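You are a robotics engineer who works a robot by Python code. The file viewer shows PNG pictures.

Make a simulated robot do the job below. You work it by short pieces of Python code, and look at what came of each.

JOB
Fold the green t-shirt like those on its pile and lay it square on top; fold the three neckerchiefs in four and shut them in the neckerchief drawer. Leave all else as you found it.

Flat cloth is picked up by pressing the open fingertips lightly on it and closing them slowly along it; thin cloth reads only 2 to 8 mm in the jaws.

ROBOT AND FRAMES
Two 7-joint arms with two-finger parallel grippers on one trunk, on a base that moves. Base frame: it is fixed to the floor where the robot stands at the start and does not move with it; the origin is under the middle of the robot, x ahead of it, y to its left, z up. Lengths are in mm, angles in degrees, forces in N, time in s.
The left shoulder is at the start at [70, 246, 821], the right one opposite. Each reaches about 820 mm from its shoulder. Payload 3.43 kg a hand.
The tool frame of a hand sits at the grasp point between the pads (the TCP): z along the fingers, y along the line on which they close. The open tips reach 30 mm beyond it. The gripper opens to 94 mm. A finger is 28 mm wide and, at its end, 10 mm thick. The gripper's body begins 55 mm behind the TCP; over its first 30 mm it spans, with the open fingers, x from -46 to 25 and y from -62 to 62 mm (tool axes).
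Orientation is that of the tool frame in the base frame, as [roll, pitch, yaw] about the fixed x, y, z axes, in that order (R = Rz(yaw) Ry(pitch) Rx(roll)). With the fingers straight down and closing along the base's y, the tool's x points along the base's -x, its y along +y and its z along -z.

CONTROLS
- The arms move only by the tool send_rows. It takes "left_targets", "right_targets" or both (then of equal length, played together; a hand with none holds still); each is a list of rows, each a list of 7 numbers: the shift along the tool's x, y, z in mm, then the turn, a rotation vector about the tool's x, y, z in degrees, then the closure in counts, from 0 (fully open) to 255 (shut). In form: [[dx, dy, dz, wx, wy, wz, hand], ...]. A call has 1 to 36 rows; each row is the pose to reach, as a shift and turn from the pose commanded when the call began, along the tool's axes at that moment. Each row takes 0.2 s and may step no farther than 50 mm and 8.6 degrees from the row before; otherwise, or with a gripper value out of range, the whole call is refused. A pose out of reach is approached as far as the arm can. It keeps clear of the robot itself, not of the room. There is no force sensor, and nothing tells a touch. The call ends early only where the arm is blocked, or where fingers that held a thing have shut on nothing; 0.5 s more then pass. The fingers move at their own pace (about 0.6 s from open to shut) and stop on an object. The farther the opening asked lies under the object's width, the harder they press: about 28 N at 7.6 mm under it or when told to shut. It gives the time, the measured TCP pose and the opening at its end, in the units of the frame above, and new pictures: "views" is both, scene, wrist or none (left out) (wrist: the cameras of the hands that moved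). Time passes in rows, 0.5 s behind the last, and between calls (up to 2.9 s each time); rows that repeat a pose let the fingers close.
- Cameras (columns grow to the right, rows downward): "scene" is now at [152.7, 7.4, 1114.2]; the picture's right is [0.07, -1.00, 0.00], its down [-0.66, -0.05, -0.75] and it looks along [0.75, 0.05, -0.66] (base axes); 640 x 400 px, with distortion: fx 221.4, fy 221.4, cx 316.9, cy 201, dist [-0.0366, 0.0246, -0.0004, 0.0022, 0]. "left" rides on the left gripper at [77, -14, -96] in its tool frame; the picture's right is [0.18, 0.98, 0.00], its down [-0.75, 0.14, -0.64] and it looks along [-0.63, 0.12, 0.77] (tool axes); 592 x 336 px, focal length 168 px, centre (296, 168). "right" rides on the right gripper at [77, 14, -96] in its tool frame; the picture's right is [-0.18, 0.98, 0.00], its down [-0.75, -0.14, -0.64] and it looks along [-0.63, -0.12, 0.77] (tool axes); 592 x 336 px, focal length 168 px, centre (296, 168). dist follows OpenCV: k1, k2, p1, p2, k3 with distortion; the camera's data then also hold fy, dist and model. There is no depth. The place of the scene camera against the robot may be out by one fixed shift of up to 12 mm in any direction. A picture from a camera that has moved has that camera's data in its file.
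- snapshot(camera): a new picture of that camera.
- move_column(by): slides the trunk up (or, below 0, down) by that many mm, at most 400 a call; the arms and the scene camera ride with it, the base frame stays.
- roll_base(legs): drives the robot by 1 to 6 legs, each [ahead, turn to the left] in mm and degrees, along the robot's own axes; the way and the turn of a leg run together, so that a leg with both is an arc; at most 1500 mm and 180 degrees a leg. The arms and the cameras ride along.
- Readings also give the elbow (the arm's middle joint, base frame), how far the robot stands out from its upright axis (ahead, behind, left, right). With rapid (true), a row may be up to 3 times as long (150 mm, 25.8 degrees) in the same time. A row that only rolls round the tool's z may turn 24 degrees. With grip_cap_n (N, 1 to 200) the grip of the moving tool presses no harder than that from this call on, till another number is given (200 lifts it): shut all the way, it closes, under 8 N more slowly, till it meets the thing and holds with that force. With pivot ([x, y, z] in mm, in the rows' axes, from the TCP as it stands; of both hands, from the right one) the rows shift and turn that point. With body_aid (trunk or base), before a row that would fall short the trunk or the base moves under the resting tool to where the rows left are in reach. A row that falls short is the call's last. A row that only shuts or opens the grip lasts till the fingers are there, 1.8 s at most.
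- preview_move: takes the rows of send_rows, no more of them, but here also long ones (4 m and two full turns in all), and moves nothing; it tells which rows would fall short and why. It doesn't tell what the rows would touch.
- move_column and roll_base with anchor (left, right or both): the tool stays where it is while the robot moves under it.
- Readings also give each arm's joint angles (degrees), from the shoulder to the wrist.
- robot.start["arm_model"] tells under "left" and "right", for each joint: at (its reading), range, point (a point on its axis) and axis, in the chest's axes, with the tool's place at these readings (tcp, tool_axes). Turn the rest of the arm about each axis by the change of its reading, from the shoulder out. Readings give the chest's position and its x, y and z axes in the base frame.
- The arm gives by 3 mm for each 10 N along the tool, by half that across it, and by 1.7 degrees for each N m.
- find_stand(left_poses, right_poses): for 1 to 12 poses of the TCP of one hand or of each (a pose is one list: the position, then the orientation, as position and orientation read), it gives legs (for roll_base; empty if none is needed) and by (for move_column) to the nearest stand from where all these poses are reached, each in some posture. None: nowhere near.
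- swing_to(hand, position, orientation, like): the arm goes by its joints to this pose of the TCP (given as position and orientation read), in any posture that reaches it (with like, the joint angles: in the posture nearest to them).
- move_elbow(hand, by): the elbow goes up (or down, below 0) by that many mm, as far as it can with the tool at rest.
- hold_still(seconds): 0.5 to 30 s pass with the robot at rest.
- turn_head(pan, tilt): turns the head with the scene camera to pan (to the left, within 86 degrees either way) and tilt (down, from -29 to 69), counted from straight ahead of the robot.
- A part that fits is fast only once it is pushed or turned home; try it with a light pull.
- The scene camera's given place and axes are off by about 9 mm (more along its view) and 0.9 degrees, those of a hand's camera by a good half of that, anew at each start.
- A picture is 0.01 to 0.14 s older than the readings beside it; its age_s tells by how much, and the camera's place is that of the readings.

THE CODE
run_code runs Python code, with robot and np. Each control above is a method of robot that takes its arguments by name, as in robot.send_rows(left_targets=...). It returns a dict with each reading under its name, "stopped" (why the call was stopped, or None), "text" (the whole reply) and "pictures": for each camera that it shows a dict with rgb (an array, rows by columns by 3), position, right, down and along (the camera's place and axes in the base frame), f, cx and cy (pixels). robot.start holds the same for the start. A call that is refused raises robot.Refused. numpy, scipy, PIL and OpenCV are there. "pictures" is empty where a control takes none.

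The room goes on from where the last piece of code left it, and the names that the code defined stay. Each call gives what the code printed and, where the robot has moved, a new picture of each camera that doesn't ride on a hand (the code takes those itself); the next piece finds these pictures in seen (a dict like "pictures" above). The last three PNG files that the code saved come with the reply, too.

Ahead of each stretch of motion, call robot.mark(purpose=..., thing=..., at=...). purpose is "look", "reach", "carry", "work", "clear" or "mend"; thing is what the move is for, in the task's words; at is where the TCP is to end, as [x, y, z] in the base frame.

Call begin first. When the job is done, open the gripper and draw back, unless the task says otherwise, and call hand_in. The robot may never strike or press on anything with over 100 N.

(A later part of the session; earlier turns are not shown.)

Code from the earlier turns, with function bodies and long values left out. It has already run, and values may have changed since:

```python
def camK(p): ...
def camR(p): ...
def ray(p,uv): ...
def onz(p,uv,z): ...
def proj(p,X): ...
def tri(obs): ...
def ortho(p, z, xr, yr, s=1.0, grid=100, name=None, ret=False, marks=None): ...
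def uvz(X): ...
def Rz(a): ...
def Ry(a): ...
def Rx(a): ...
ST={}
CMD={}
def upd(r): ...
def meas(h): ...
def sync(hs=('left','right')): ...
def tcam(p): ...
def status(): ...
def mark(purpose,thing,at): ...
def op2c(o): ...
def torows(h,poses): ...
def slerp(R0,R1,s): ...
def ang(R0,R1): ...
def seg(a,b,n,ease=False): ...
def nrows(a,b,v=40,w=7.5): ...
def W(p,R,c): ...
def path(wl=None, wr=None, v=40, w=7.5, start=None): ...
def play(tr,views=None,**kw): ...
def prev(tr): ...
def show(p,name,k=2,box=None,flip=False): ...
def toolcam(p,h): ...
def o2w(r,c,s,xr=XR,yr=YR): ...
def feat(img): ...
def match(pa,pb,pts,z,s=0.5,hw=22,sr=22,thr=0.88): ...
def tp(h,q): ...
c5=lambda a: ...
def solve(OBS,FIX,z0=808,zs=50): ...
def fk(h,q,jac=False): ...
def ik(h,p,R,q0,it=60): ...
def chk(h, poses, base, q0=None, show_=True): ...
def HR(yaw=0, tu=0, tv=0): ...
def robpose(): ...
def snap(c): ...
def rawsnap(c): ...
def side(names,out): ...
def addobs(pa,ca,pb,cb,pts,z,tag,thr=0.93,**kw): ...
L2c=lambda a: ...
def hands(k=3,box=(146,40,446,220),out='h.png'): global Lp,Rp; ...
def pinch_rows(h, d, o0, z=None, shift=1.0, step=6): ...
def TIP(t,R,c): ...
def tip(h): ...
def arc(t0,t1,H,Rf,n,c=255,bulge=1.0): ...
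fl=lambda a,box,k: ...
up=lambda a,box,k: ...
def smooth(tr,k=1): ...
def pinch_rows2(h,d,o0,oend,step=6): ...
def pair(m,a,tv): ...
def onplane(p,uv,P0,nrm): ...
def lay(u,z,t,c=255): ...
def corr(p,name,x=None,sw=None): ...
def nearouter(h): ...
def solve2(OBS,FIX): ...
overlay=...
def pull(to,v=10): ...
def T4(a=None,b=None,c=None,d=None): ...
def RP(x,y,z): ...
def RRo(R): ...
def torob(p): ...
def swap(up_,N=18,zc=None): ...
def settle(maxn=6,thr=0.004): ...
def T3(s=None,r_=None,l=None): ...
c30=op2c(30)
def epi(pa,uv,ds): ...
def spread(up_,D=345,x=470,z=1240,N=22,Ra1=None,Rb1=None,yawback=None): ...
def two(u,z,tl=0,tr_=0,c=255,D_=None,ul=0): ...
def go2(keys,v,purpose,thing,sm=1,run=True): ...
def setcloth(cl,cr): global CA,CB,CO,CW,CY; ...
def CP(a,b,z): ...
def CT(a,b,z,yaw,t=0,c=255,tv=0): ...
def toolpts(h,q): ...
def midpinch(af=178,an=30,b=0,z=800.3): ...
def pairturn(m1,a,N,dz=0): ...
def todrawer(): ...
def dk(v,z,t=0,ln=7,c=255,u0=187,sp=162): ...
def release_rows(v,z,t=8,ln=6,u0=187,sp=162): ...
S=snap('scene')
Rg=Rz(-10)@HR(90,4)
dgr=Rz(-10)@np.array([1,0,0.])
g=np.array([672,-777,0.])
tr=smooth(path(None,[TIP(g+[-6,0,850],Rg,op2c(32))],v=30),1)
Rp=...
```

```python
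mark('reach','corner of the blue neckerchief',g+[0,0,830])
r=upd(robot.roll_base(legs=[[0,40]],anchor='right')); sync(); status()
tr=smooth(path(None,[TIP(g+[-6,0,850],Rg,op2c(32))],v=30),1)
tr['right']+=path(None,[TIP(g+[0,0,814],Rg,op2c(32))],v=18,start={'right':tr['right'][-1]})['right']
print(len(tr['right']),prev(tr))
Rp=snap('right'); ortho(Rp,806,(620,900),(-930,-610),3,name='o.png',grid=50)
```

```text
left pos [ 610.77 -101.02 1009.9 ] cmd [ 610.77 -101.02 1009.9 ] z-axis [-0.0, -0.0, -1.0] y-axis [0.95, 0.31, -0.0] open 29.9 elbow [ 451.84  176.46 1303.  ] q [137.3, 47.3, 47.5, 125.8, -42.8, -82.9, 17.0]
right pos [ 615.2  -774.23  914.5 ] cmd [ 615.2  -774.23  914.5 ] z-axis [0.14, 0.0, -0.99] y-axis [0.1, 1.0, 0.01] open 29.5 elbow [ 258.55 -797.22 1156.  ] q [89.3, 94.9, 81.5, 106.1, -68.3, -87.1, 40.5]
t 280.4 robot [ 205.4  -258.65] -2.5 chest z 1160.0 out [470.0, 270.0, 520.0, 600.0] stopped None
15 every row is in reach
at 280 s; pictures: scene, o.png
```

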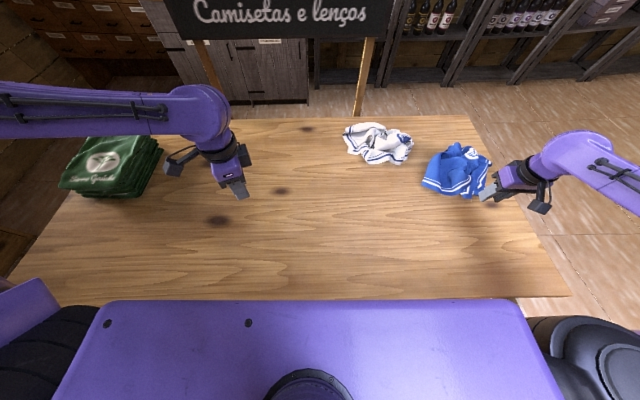

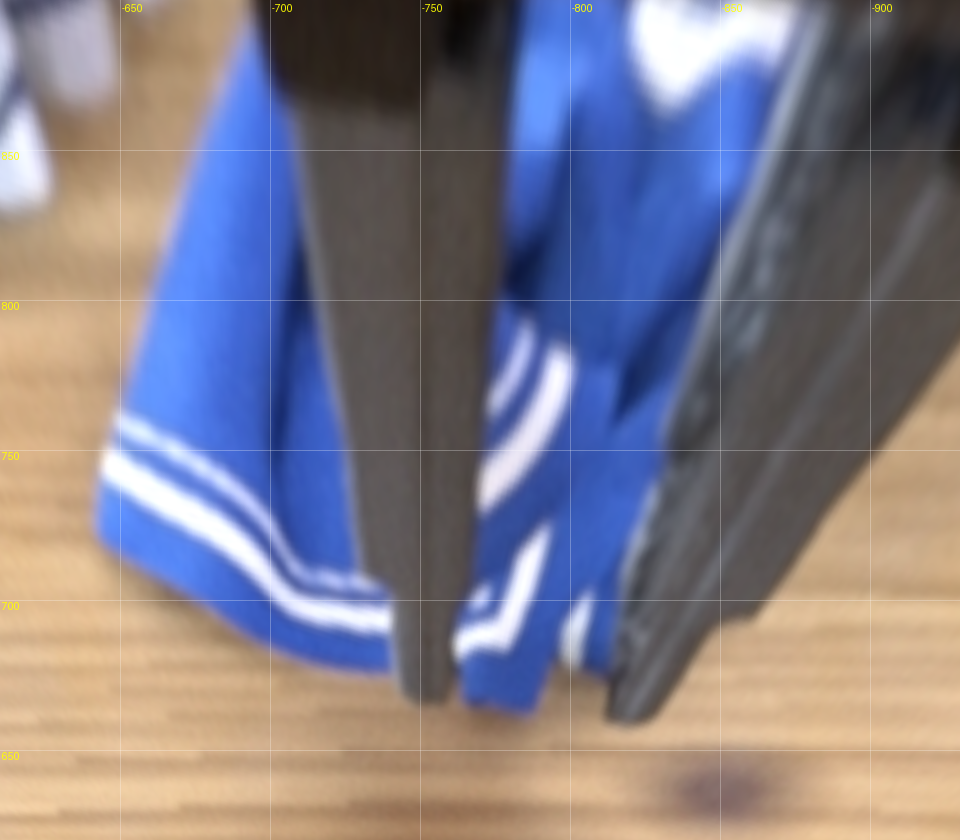

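```python
mark('reach','corner of the blue neckerchief',g+[0,0,830]); play(tr); status()
Rp=snap('right'); show(Rp,'r.png',5,(196,40,396,200),True)
ortho(Rp,804,(630,750),(-840,-720),6,name='o.png',grid=20)
```

```text
left pos [ 611.01 -101.24 1009.9 ] cmd [ 610.77 -101.02 1009.9 ] z-axis [-0.0, -0.0, -1.0] y-axis [0.95, 0.31, -0.0] open 29.9 elbow [ 451.84  176.46 1303.  ] q [137.3, 47.3, 47.5, 125.8, -42.9, -82.9, 17.0]
right pos [ 670.1  -776.62  844.2 ] cmd [ 669.94 -776.64  843.93] z-axis [0.06, -0.02, -1.0] y-axis [-0.98, 0.18, -0.07] open 32.5 elbow [ 341.33 -787.41 1147.  ] q [86.7, 78.0, 73.5, 88.0, -69.1, -78.9, -49.2]
t 283.9 robot [ 205.4  -258.65] -2.5 chest z 1160.0 out [530.0, 270.0, 520.0, 600.0] stopped None
at 284 s; pictures: scene, r.png, o.png
```

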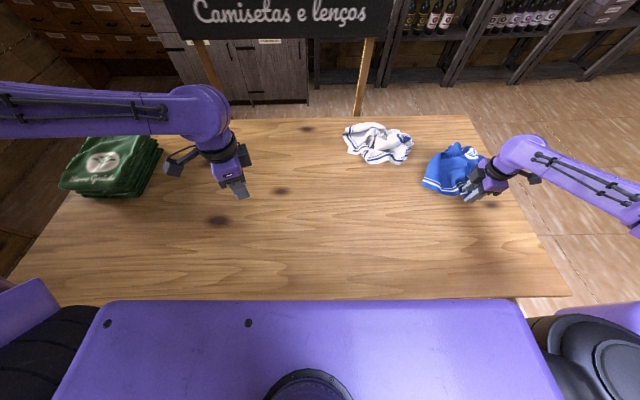

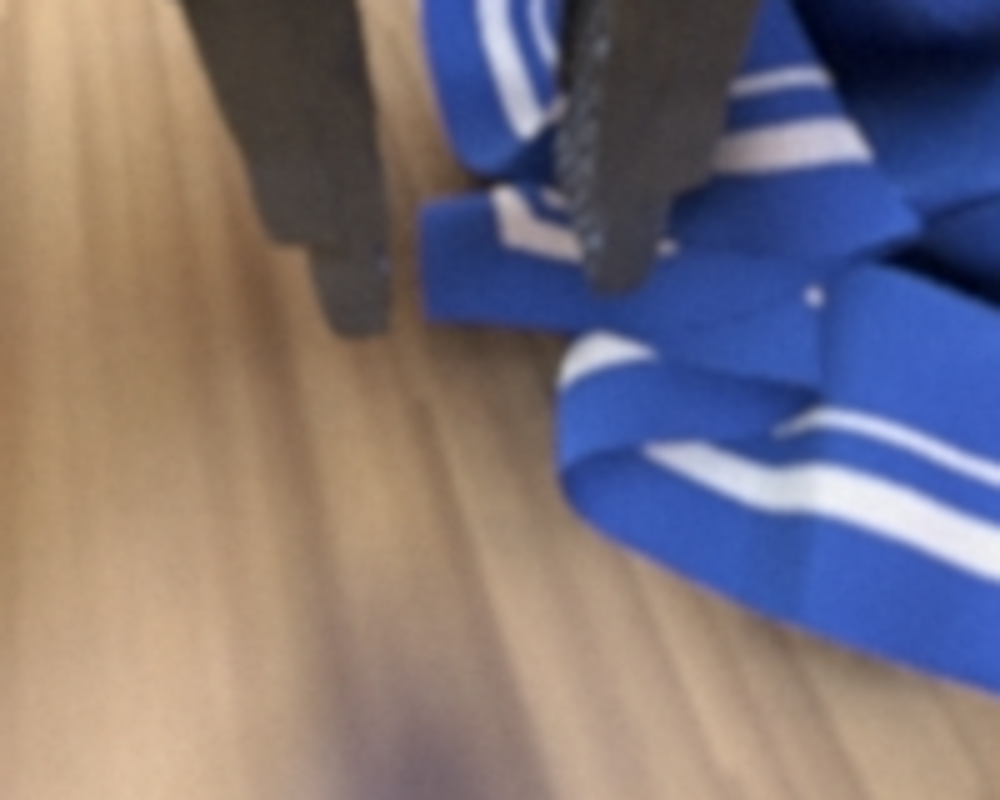

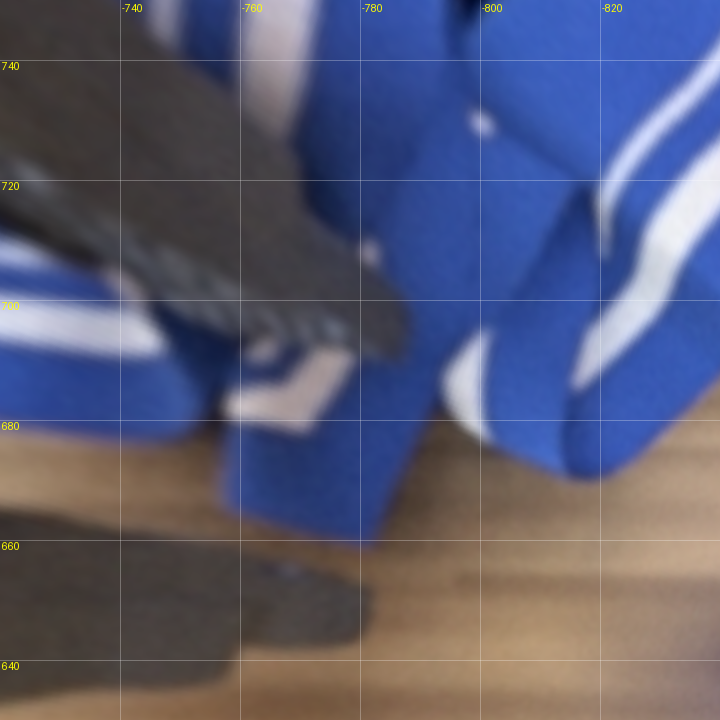

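```python
g2=g+[-1,3,0]
tr=path(None,[TIP(g2+[0,0,800.3],Rg,op2c(32))]*2,v=[6,-1])
tr['right']+=pinch_rows(tr['right'][-1],dgr,32,shift=0.8)
p,R,_=tr['right'][-1]
tr['right']+=seg((p,R,255),(p+[-5,5,50],R,255),3)
mark('reach','corner of the blue neckerchief',g2+[0,0,830]); play(tr); status()
Rp=snap('right'); show(Rp,'r.png',5,(196,40,396,200),True)
```

```text
left pos [ 610.88 -101.29 1009.9 ] cmd [ 610.77 -101.02 1009.9 ] z-axis [-0.0, -0.0, -1.0] y-axis [0.95, 0.31, -0.0] open 29.9 elbow [ 451.84  176.46 1303.  ] q [137.3, 47.3, 47.5, 125.8, -42.9, -82.8, 17.0]
right pos [ 674.06 -770.27  879.9 ] cmd [ 674.58 -770.51  880.23] z-axis [0.07, -0.02, -1.0] y-axis [-0.98, 0.18, -0.07] open 8.4 elbow [ 336.47 -788.57 1151.  ] q [87.9, 79.3, 78.0, 90.5, -67.1, -85.7, -45.5]
t 286.9 robot [ 205.4  -258.65] -2.5 chest z 1160.5 out [540.0, 270.0, 520.0, 590.0] stopped None
at 287 s; pictures: scene, r.png
```

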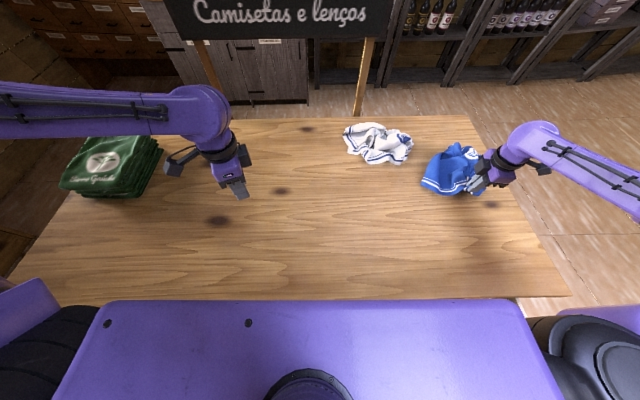

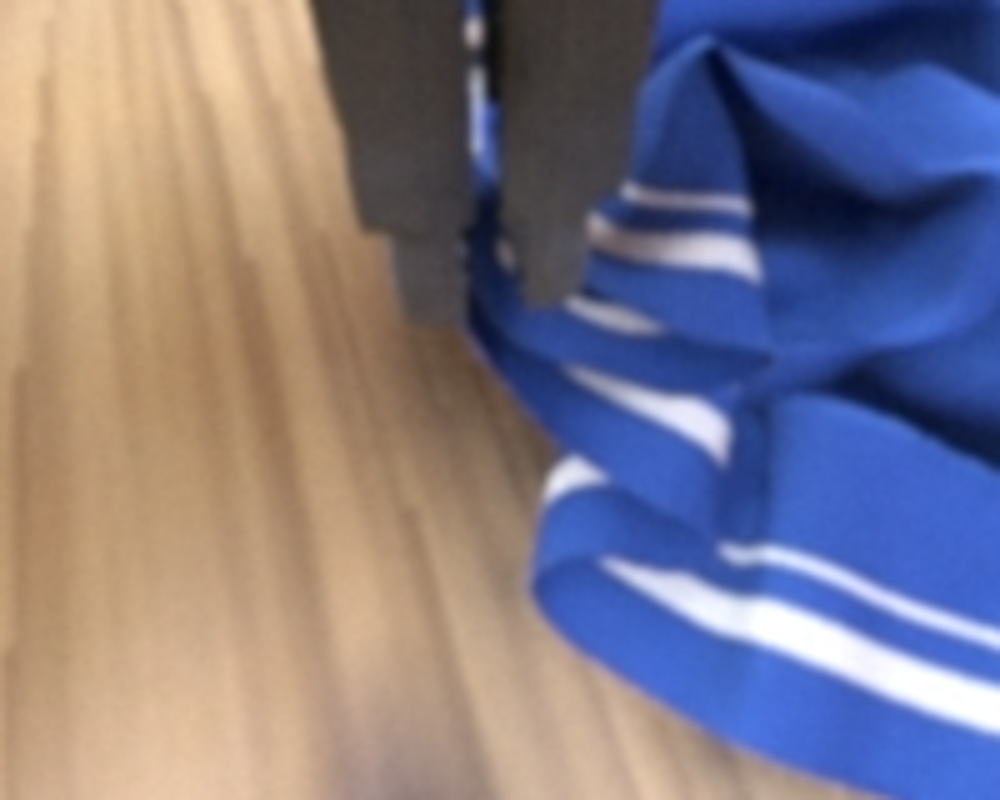

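```python
kr=[TIP([655,-735,1080],HR(85,0,0),255),TIP([650,-600,1310],HR(90,0,10),255),TIP(RP(450,-90,1370),RRo(HR(90,0,20)),255)]
p,R,c=CMD['left']
kl=[TIP(RP(400,190,1000),RRo(HR(-80,0,-20)),c30),TIP(RP(410,210,1040),RRo(HR(-90,0,-50)),c30),TIP(RP(430,200,1080),RRo(HR(-90,0,-80)),c30)]
go2(list(zip(kl,kr)),[36,36,26],'work','blue neckerchief: let it hang from its corner',2)
settle()
S=snap('scene'); show(S,'s.png',2); hands(2,(0,0,592,336))
```

```text
25 every row is in reach
left pos [ 645.46  -47.84 1085.3 ] cmd [ 645.    -48.09 1085.21] z-axis [-0.04, -0.98, -0.17] y-axis [1.0, -0.05, -0.0] open 29.9 elbow [ 348.33  269.45 1171.  ] q [123.0, 84.6, 48.5, 111.6, 13.9, -74.7, -74.3]
right pos [ 650.6  -378.85 1398.1 ] cmd [ 650.6  -378.45 1398.19] z-axis [0.02, 0.34, -0.94] y-axis [-1.0, 0.05, -0.0] open 8.3 elbow [ 414.05 -599.85 1393.  ] q [148.9, 23.0, 69.1, 61.0, 21.4, -133.8, 6.3]
t 292.6 robot [ 205.4  -258.65] -2.5 chest z 1160.6 out [500.0, 270.0, 600.0, 410.0] stopped None
changed px 4178; changed px 4348; changed px 1686; changed px 1499; changed px 1230; changed px 104;
at 301 s; pictures: scene, s.png
```

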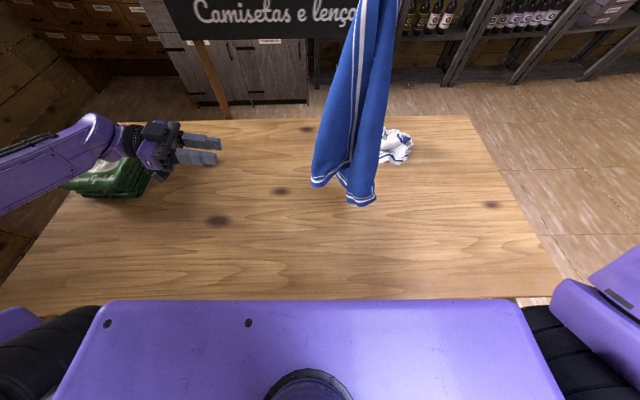

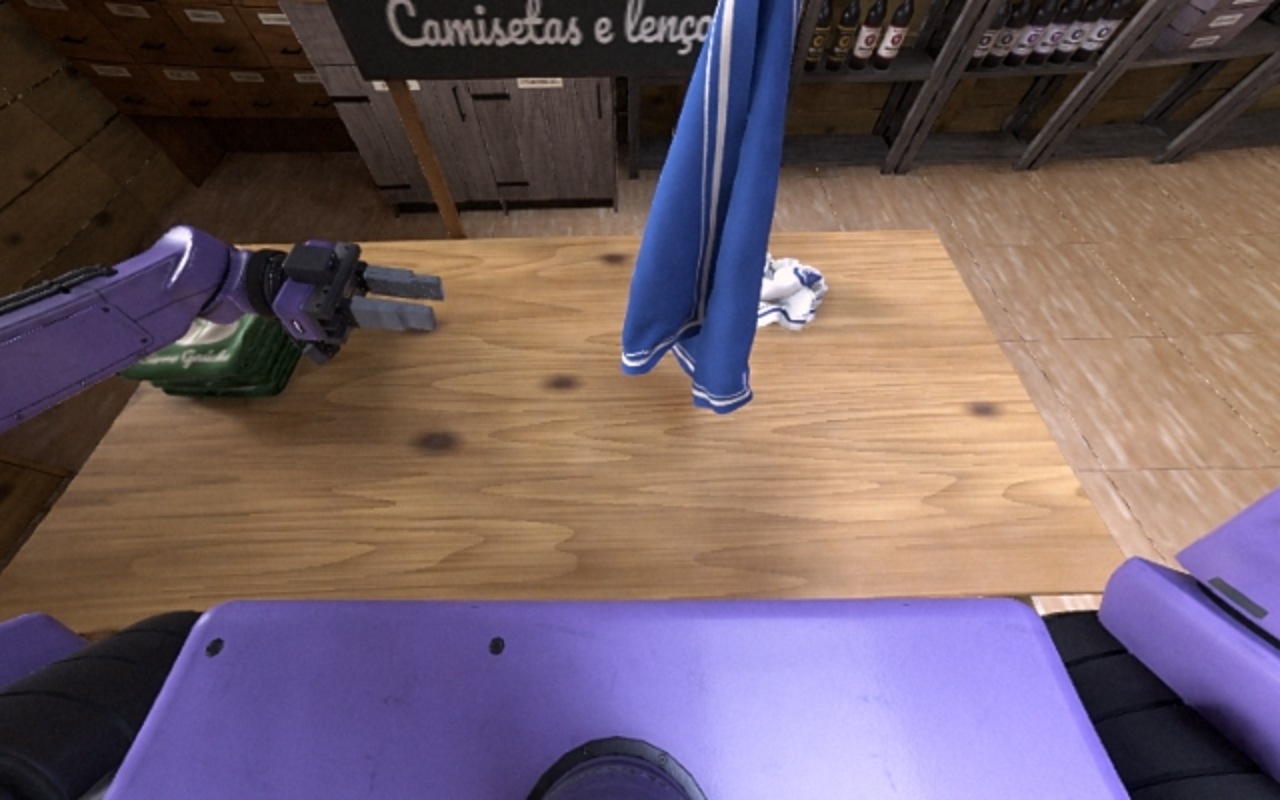

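```python
S=snap('scene'); Lp,Rp=snap('left'),snap('right')
show(S,'s.png',5,(280,0,440,220)); show(Lp,'l.png',3,(96,0,496,336),True); show(Rp,'r.png',4,(176,0,416,240),True)
```

```text
at 301 s; pictures: s.png, l.png, r.png
```

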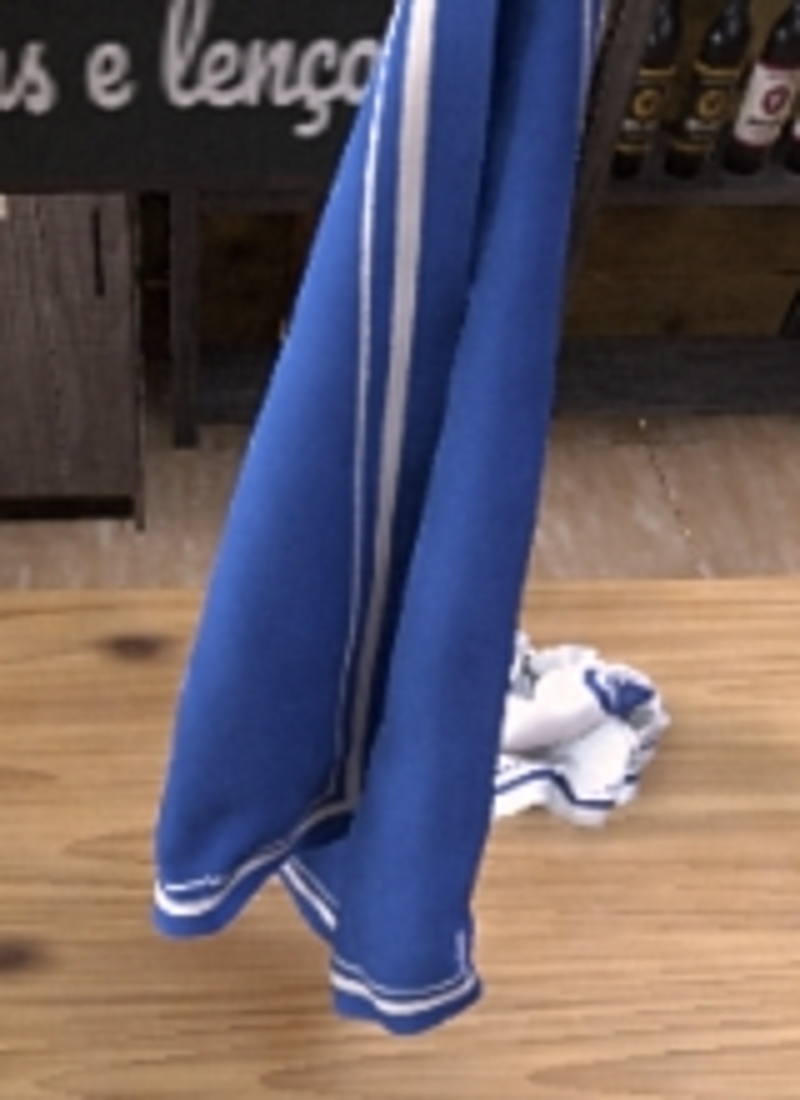

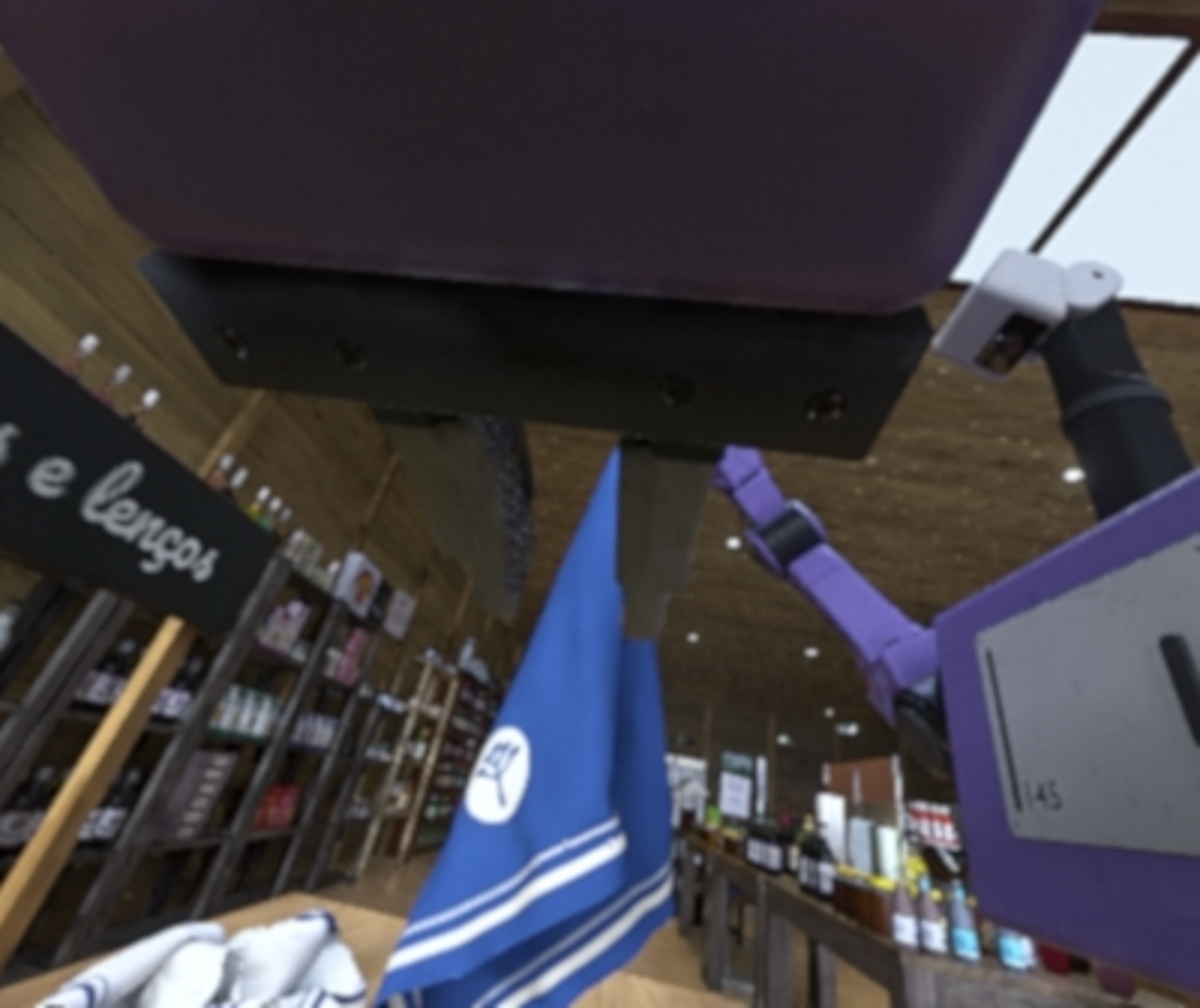

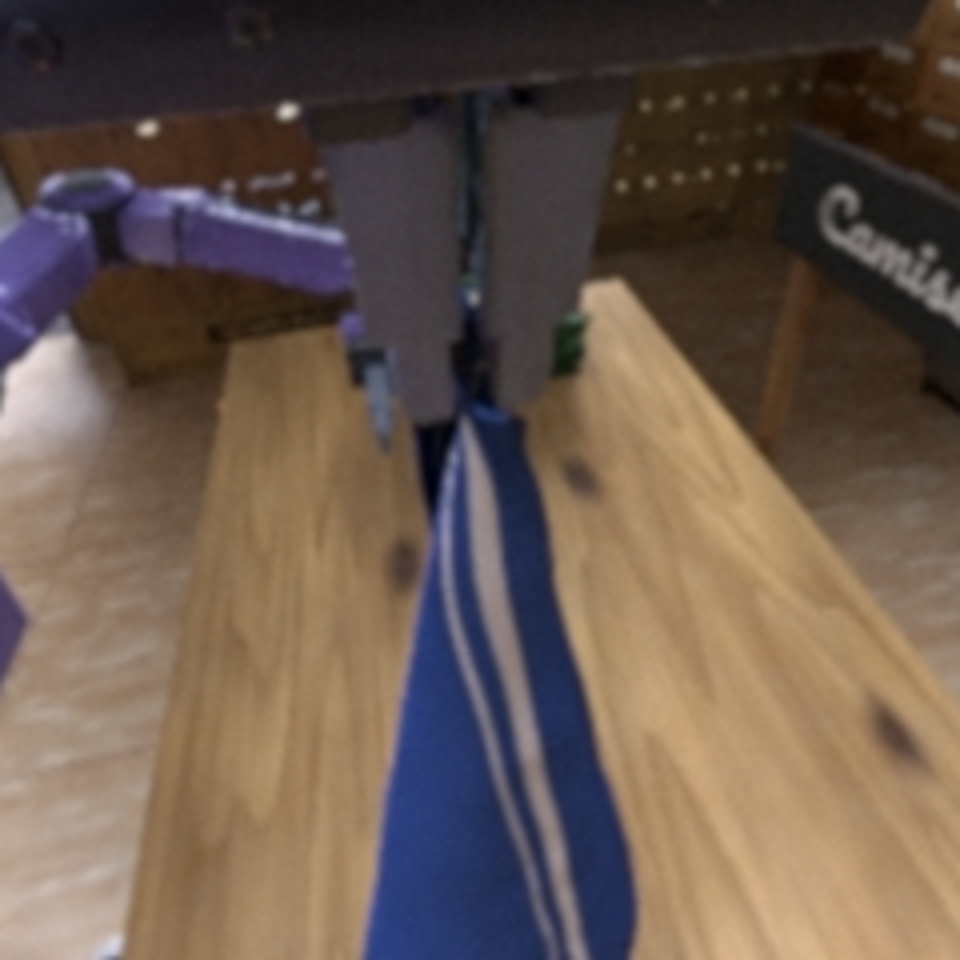

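```python
show(Rp,'r.png',6,(226,0,386,150),True); show(Lp,'l.png',5,(216,0,416,200),True)
print(Rp['position'],Lp['position'],S['position'])
```

```text
[ 632.31 -486.95 1458.35] [ 628.86   66.55 1028.79] [ 313.11 -269.04 1425.6 ]
at 301 s; pictures: r.png, l.png
```

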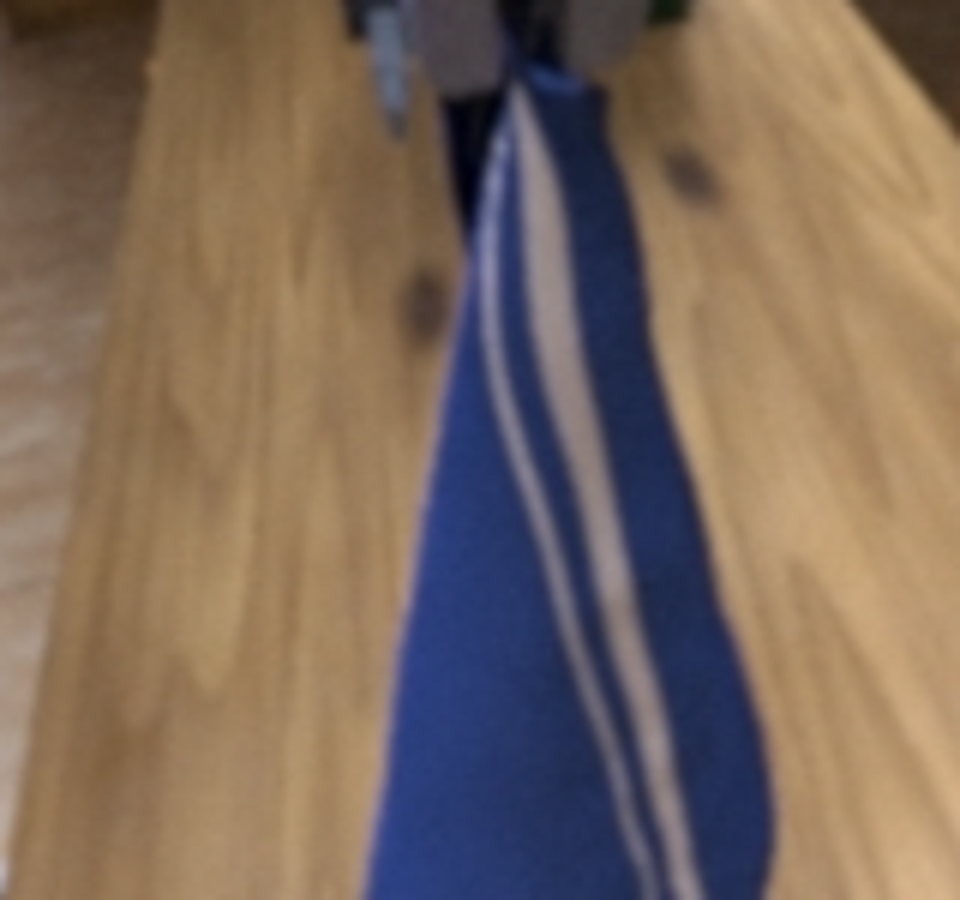

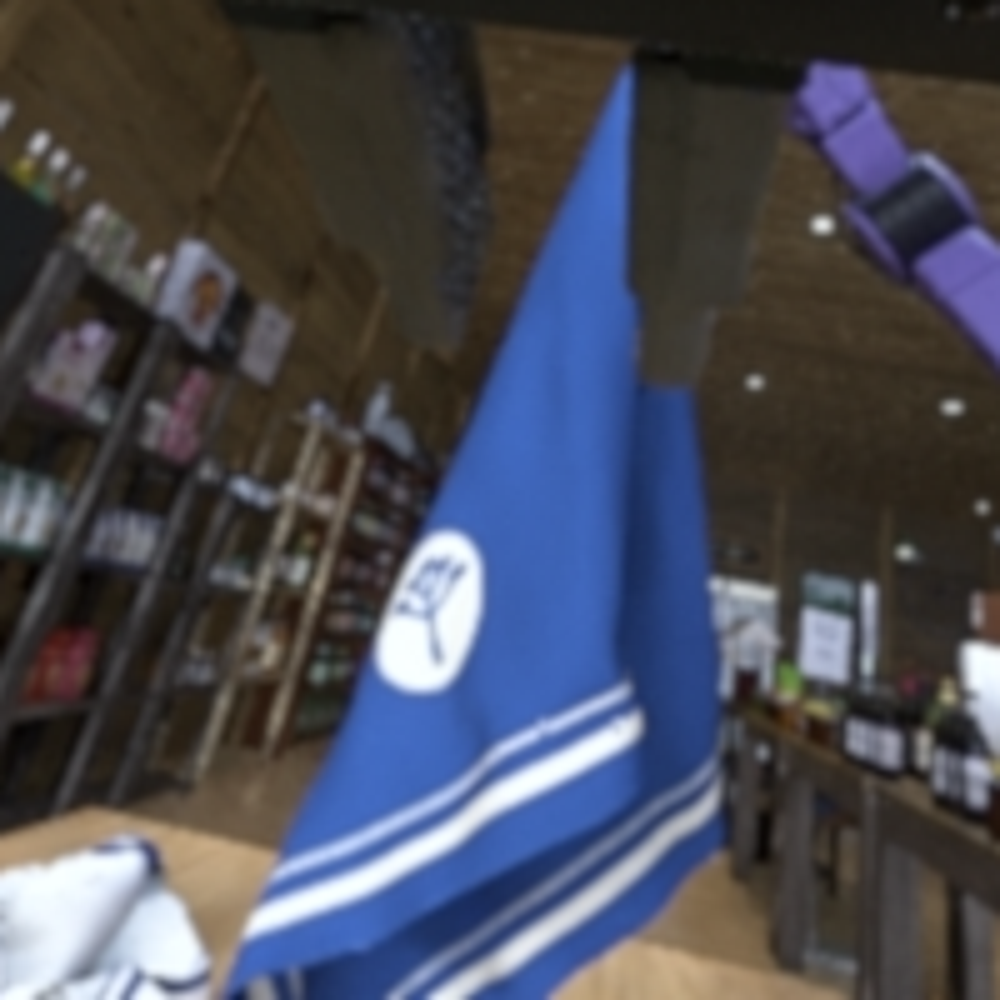

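```python
print(ST["right joints allow a turn about the tool's z of"], [j['range'] for j in robot.start['arm_model']['right']['joints']] if 'joints' in robot.start['arm_model']['right'] else robot.start['arm_model']['right'])
for yaw in (150,180,210):
  for z,x in ((1350,440),(1340,420)):
    tr=path(None,[TIP(RP(x,-70,z),RRo(HR(yaw,5,12)),255)],v=10,w=7)
    print(yaw,z,len(tr['right']),prev(tr)[:200])
```

```text
[190.0, -210.0] {'at': [156.28, 34.73, 76.1, 91.93, 25.9, -147.6, 121.92], 'range': [[-66.0, 170.0], [-23.0, 147.0], [-147.0, 147.0], [2.0, 144.0], [-164.0, 164.0], [-164.0, 164.0], [-172.0, 172.0]], 'point': [[69.9, -177.1, 0.1], [69.9, -246.3, 0.1], [98.6, -295.8, 65.4], [178.7, -387.6, 230.1], [235.1, -316.3, 293.9], [333.2, -130.6, 381.3], [333.2, -130.5, 326.3]], 'axis': [[0.0, -1.0, 0.0], [0.9156, 0.0, -0.4022], [0.3305, -0.5698, 0.7524], [-0.8337, 0.1974, 0.5158], [0.431, 0.8165, 0.3842], [0.7344, 0.4598, -0.4992], [0.0005, 0.0012, -1.0]], 'slides': [False, False, False, False, False, False, False], 'tcp': [333.3, -130.4, 191.3], 'tool_axes': [[-1.0, -0.0017, -0.0005], [-0.0017, 1.0, 0.0012], [0.0005, 0.0012, -1.0]]}
150 1350 9 every row is in reach
150 1340 9 every row is in reach
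180 1350 14 every row is in reach
180 1340 14 every row is in reach
210 1350 18 every row is in reach
210 1340 18 every row is in reach
at 301 s; pictures: scene
```

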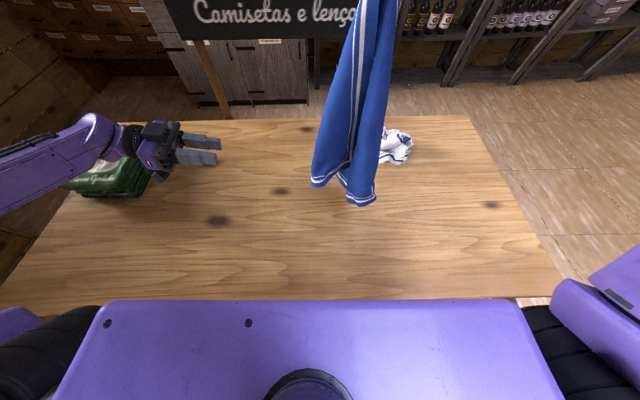

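```python
p0=CMD['right']; p1=TIP(RP(440,-90,1366),RRo(HR(190,5,16)),255)
tr={'right':seg(p0,p1,20,ease=True)}; t=prev(tr); print(t)
if 'every row' in t:
    mark('work','blue neckerchief: turn a side corner to the left hand',p1[0]); play(tr); status(); settle(4)
    S=snap('scene'); Lp,Rp=snap('left'),snap('right')
    show(S,'s.png',5,(280,0,440,220)); show(Lp,'l.png',5,(216,0,416,200),True); show(Rp,'r.png',4,(176,0,416,240),True)
```

```text
every row is in reach
left pos [ 645.55  -47.88 1085.2 ] cmd [ 645.    -48.09 1085.21] z-axis [-0.04, -0.98, -0.17] y-axis [1.0, -0.04, -0.0] open 29.9 elbow [ 349.25  269.05 1171.  ] q [123.0, 84.6, 48.5, 111.6, 13.9, -74.6, -74.3]
right pos [ 638.22 -375.97 1395.1 ] cmd [ 638.18 -375.91 1394.73] z-axis [0.09, 0.27, -0.96] y-axis [0.16, -0.95, -0.26] open 2.0 elbow [ 445.04 -616.6  1361.  ] q [136.8, 26.4, 95.1, 67.2, 8.1, -144.8, -75.2]
t 305.9 robot [ 205.4  -258.65] -2.5 chest z 1160.1 out [530.0, 270.0, 600.0, 420.0] stopped None
changed px 74; changed px 49; changed px 40; changed px 375;
at 311 s; pictures: scene, s.png, l.png, r.png
```

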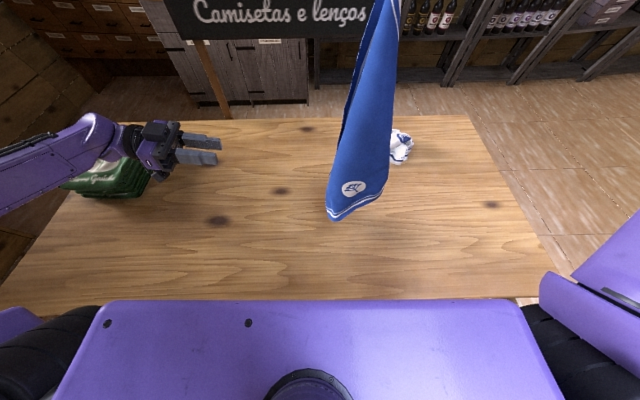

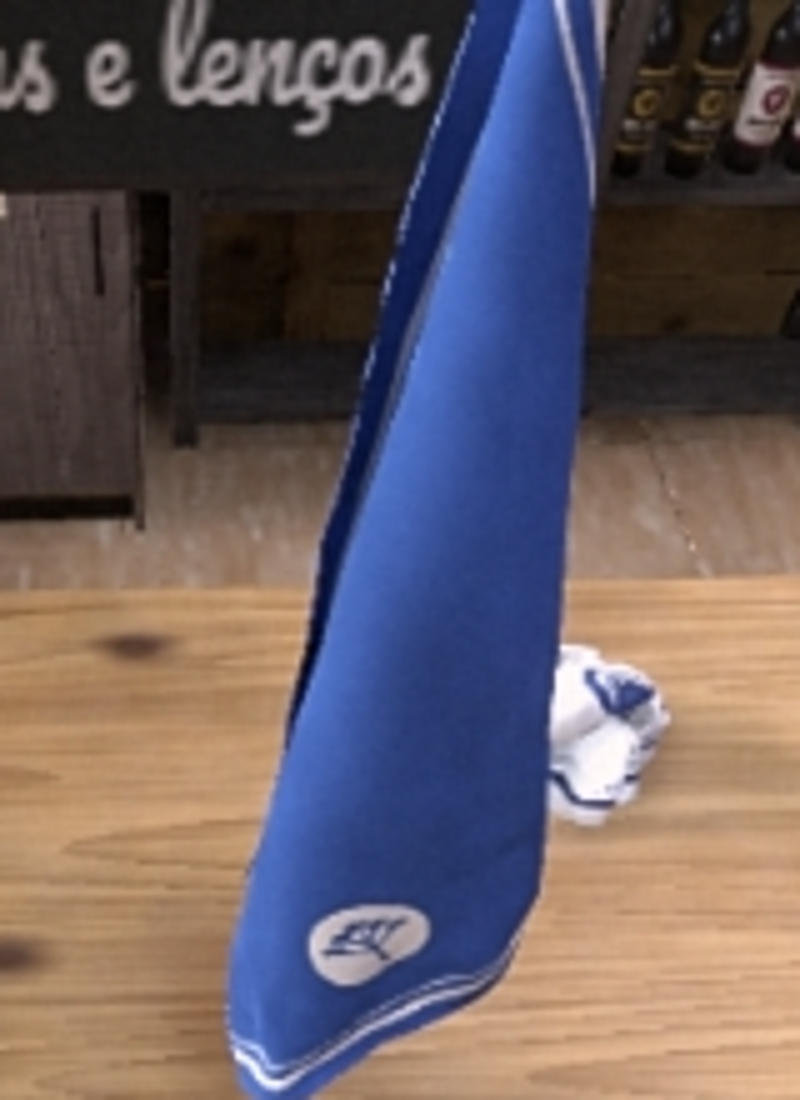

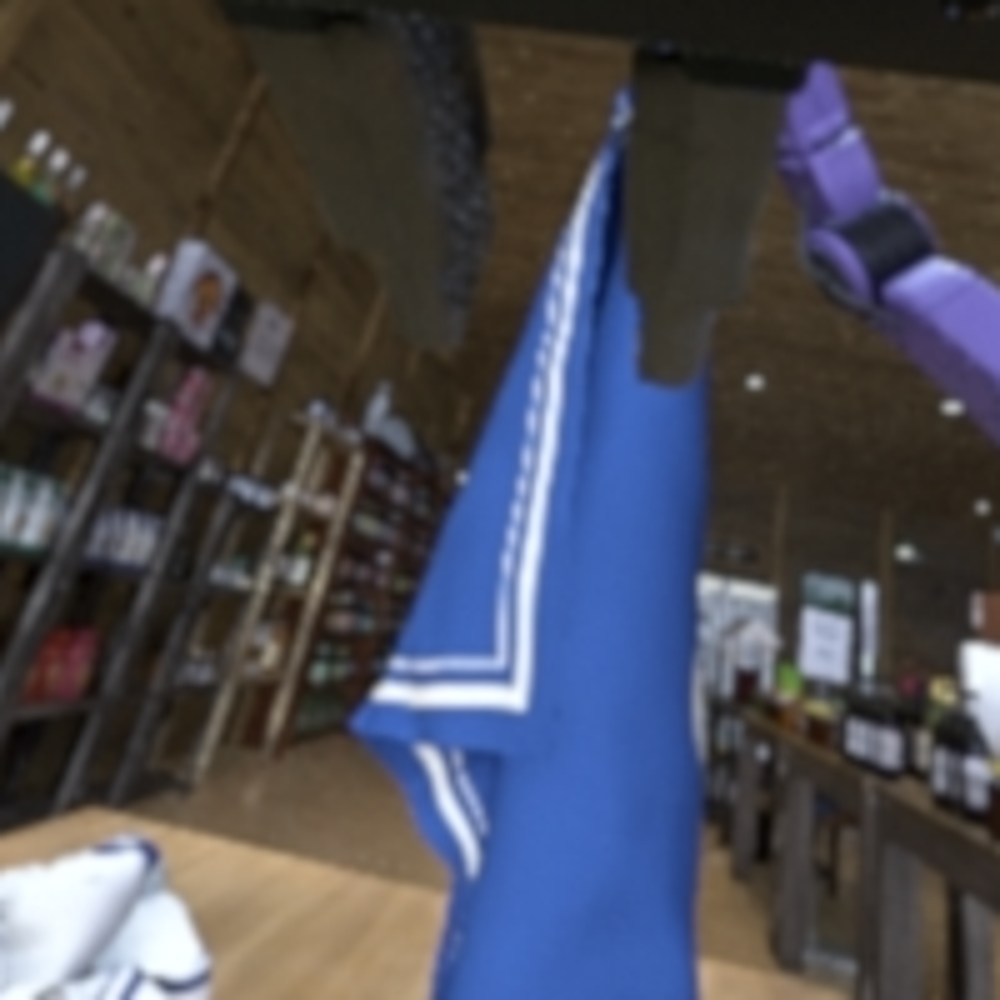

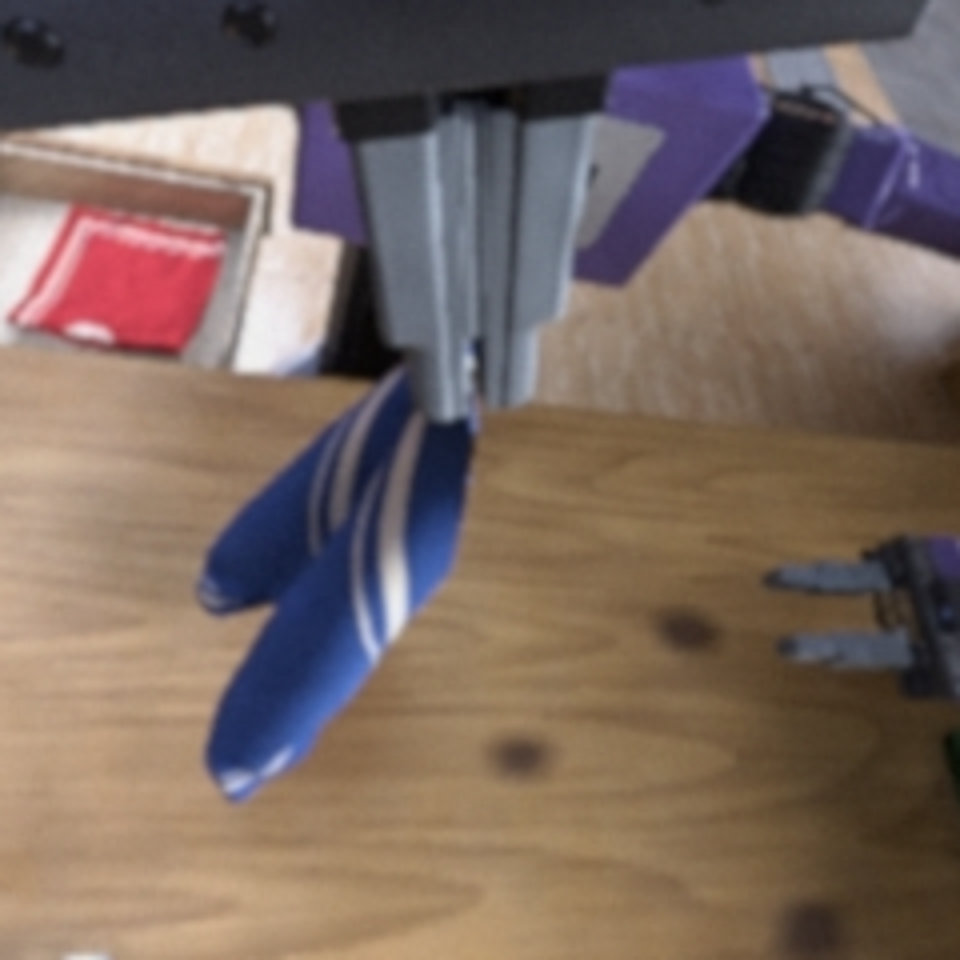

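```python
bl=(216,0,416,200); bs=(280,0,440,220); br=(176,0,416,240)
uvB=fl((550,755),bl,5); uvF=fl((352,722),bl,5)
ds=np.arange(360,521,20)
eB=epi(Lp,uvB,ds); eF=epi(Lp,uvF,ds); print(np.c_[ds,eB,eF].round())
overlay(S,np.r_[eB,eF],'s.png',6,(300,40,420,220)); overlay(Rp,np.r_[eB,eF],'r.png',8,(266,0,386,140),True)
```

```text
[[ 360.  637. -291.  992.  706. -283.  990.]
 [ 380.  637. -311.  990.  710. -302.  987.]
 [ 400.  637. -331.  988.  714. -322.  985.]
 [ 420.  638. -351.  986.  718. -341.  983.]
 [ 440.  638. -371.  984.  723. -361.  981.]
 [ 460.  639. -391.  982.  727. -380.  979.]
 [ 480.  639. -411.  980.  731. -399.  976.]
 [ 500.  640. -431.  978.  736. -419.  974.]
 [ 520.  640. -451.  976.  740. -438.  972.]]
at 311 s; pictures: s.png, r.png
```

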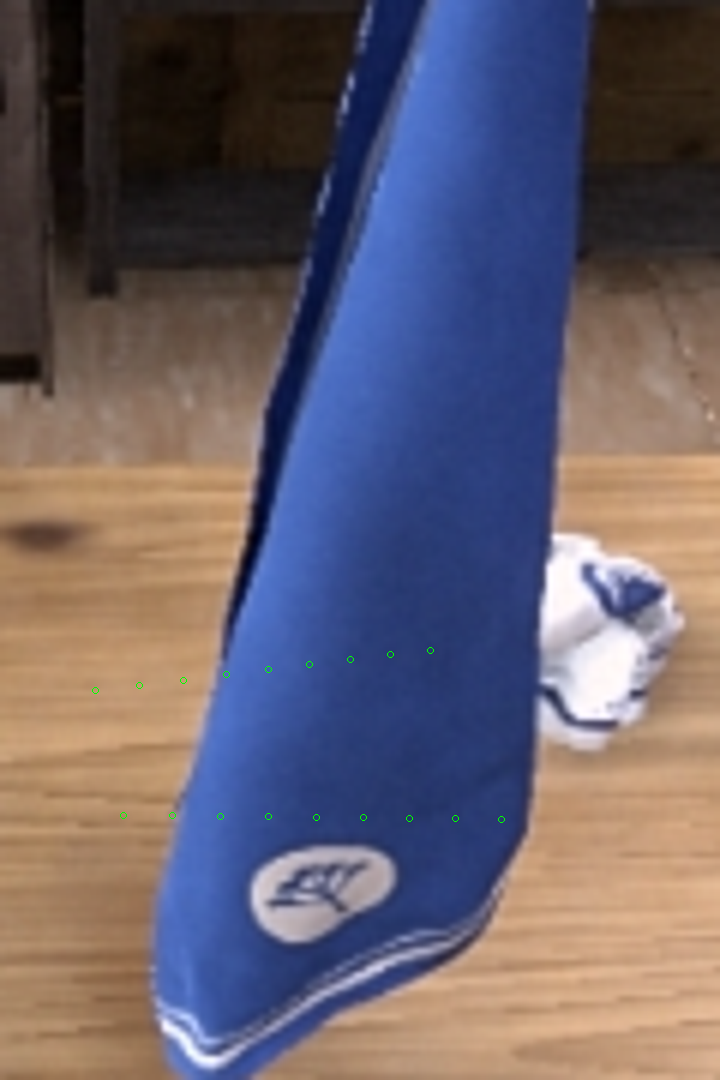

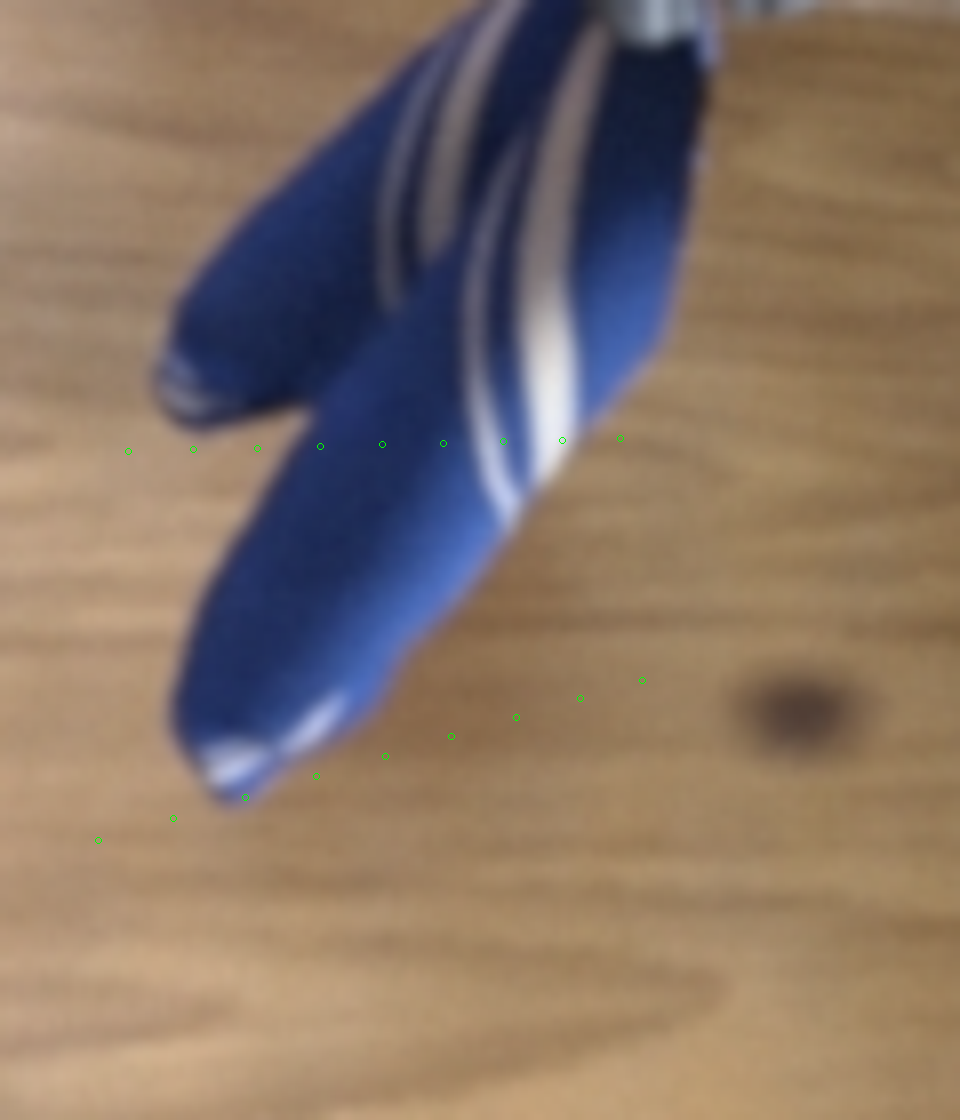

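```python
t0=tip('right'); print(t0)
kr=[TIP(t0+[2,12,-36],RRo(HR(186,5,14)),255),TIP(t0+[8,70,-60],RRo(HR(175,5,12)),255),TIP(t0+[14,130,-70],RRo(HR(165,5,10)),255)]
kl=[TIP([635,-70,1030],HR(-90,0,-75),c30),TIP([630,-65,975],HR(-90,0,-70),c30),TIP([625,-60,930],Rz(5)@HR(-90,0,-65),c30)]
go2(list(zip(kl,kr)),[-4,-6,-6],'reach','side corner of the blue neckerchief',1)
settle(3)
S=snap('scene'); Lp,Rp=snap('left'),snap('right')
show(S,'s.png',5,(220,20,420,260)); show(Lp,'l.png',5,(196,0,396,200),True); show(Rp,'r.png',4,(176,0,416,240),True)
```

```text
[ 641.05 -367.76 1366.  ]
16 every row is in reach
left pos [622.46 -33.27 942.9 ] cmd [622.63 -32.91 942.68] z-axis [0.08, -0.9, -0.42] y-axis [1.0, 0.08, 0.01] open 29.9 elbow [ 327.08  273.24 1149.  ] q [116.7, 89.3, 39.7, 116.2, -10.7, -57.8, -82.0]
right pos [ 652.19 -243.78 1325.3 ] cmd [ 652.25 -242.85 1325.43] z-axis [0.09, 0.17, -0.98] y-axis [-0.28, -0.94, -0.19] open 2.0 elbow [ 468.61 -529.8  1367.  ] q [135.7, 8.7, 88.1, 64.6, -4.9, -126.2, -57.2]
t 315.3 robot [ 205.4  -258.65] -2.5 chest z 1159.6 out [540.0, 270.0, 600.0, 330.0] stopped None
changed px 382; changed px 49; changed px 0;
at 319 s; pictures: scene, s.png, l.png, r.png
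```

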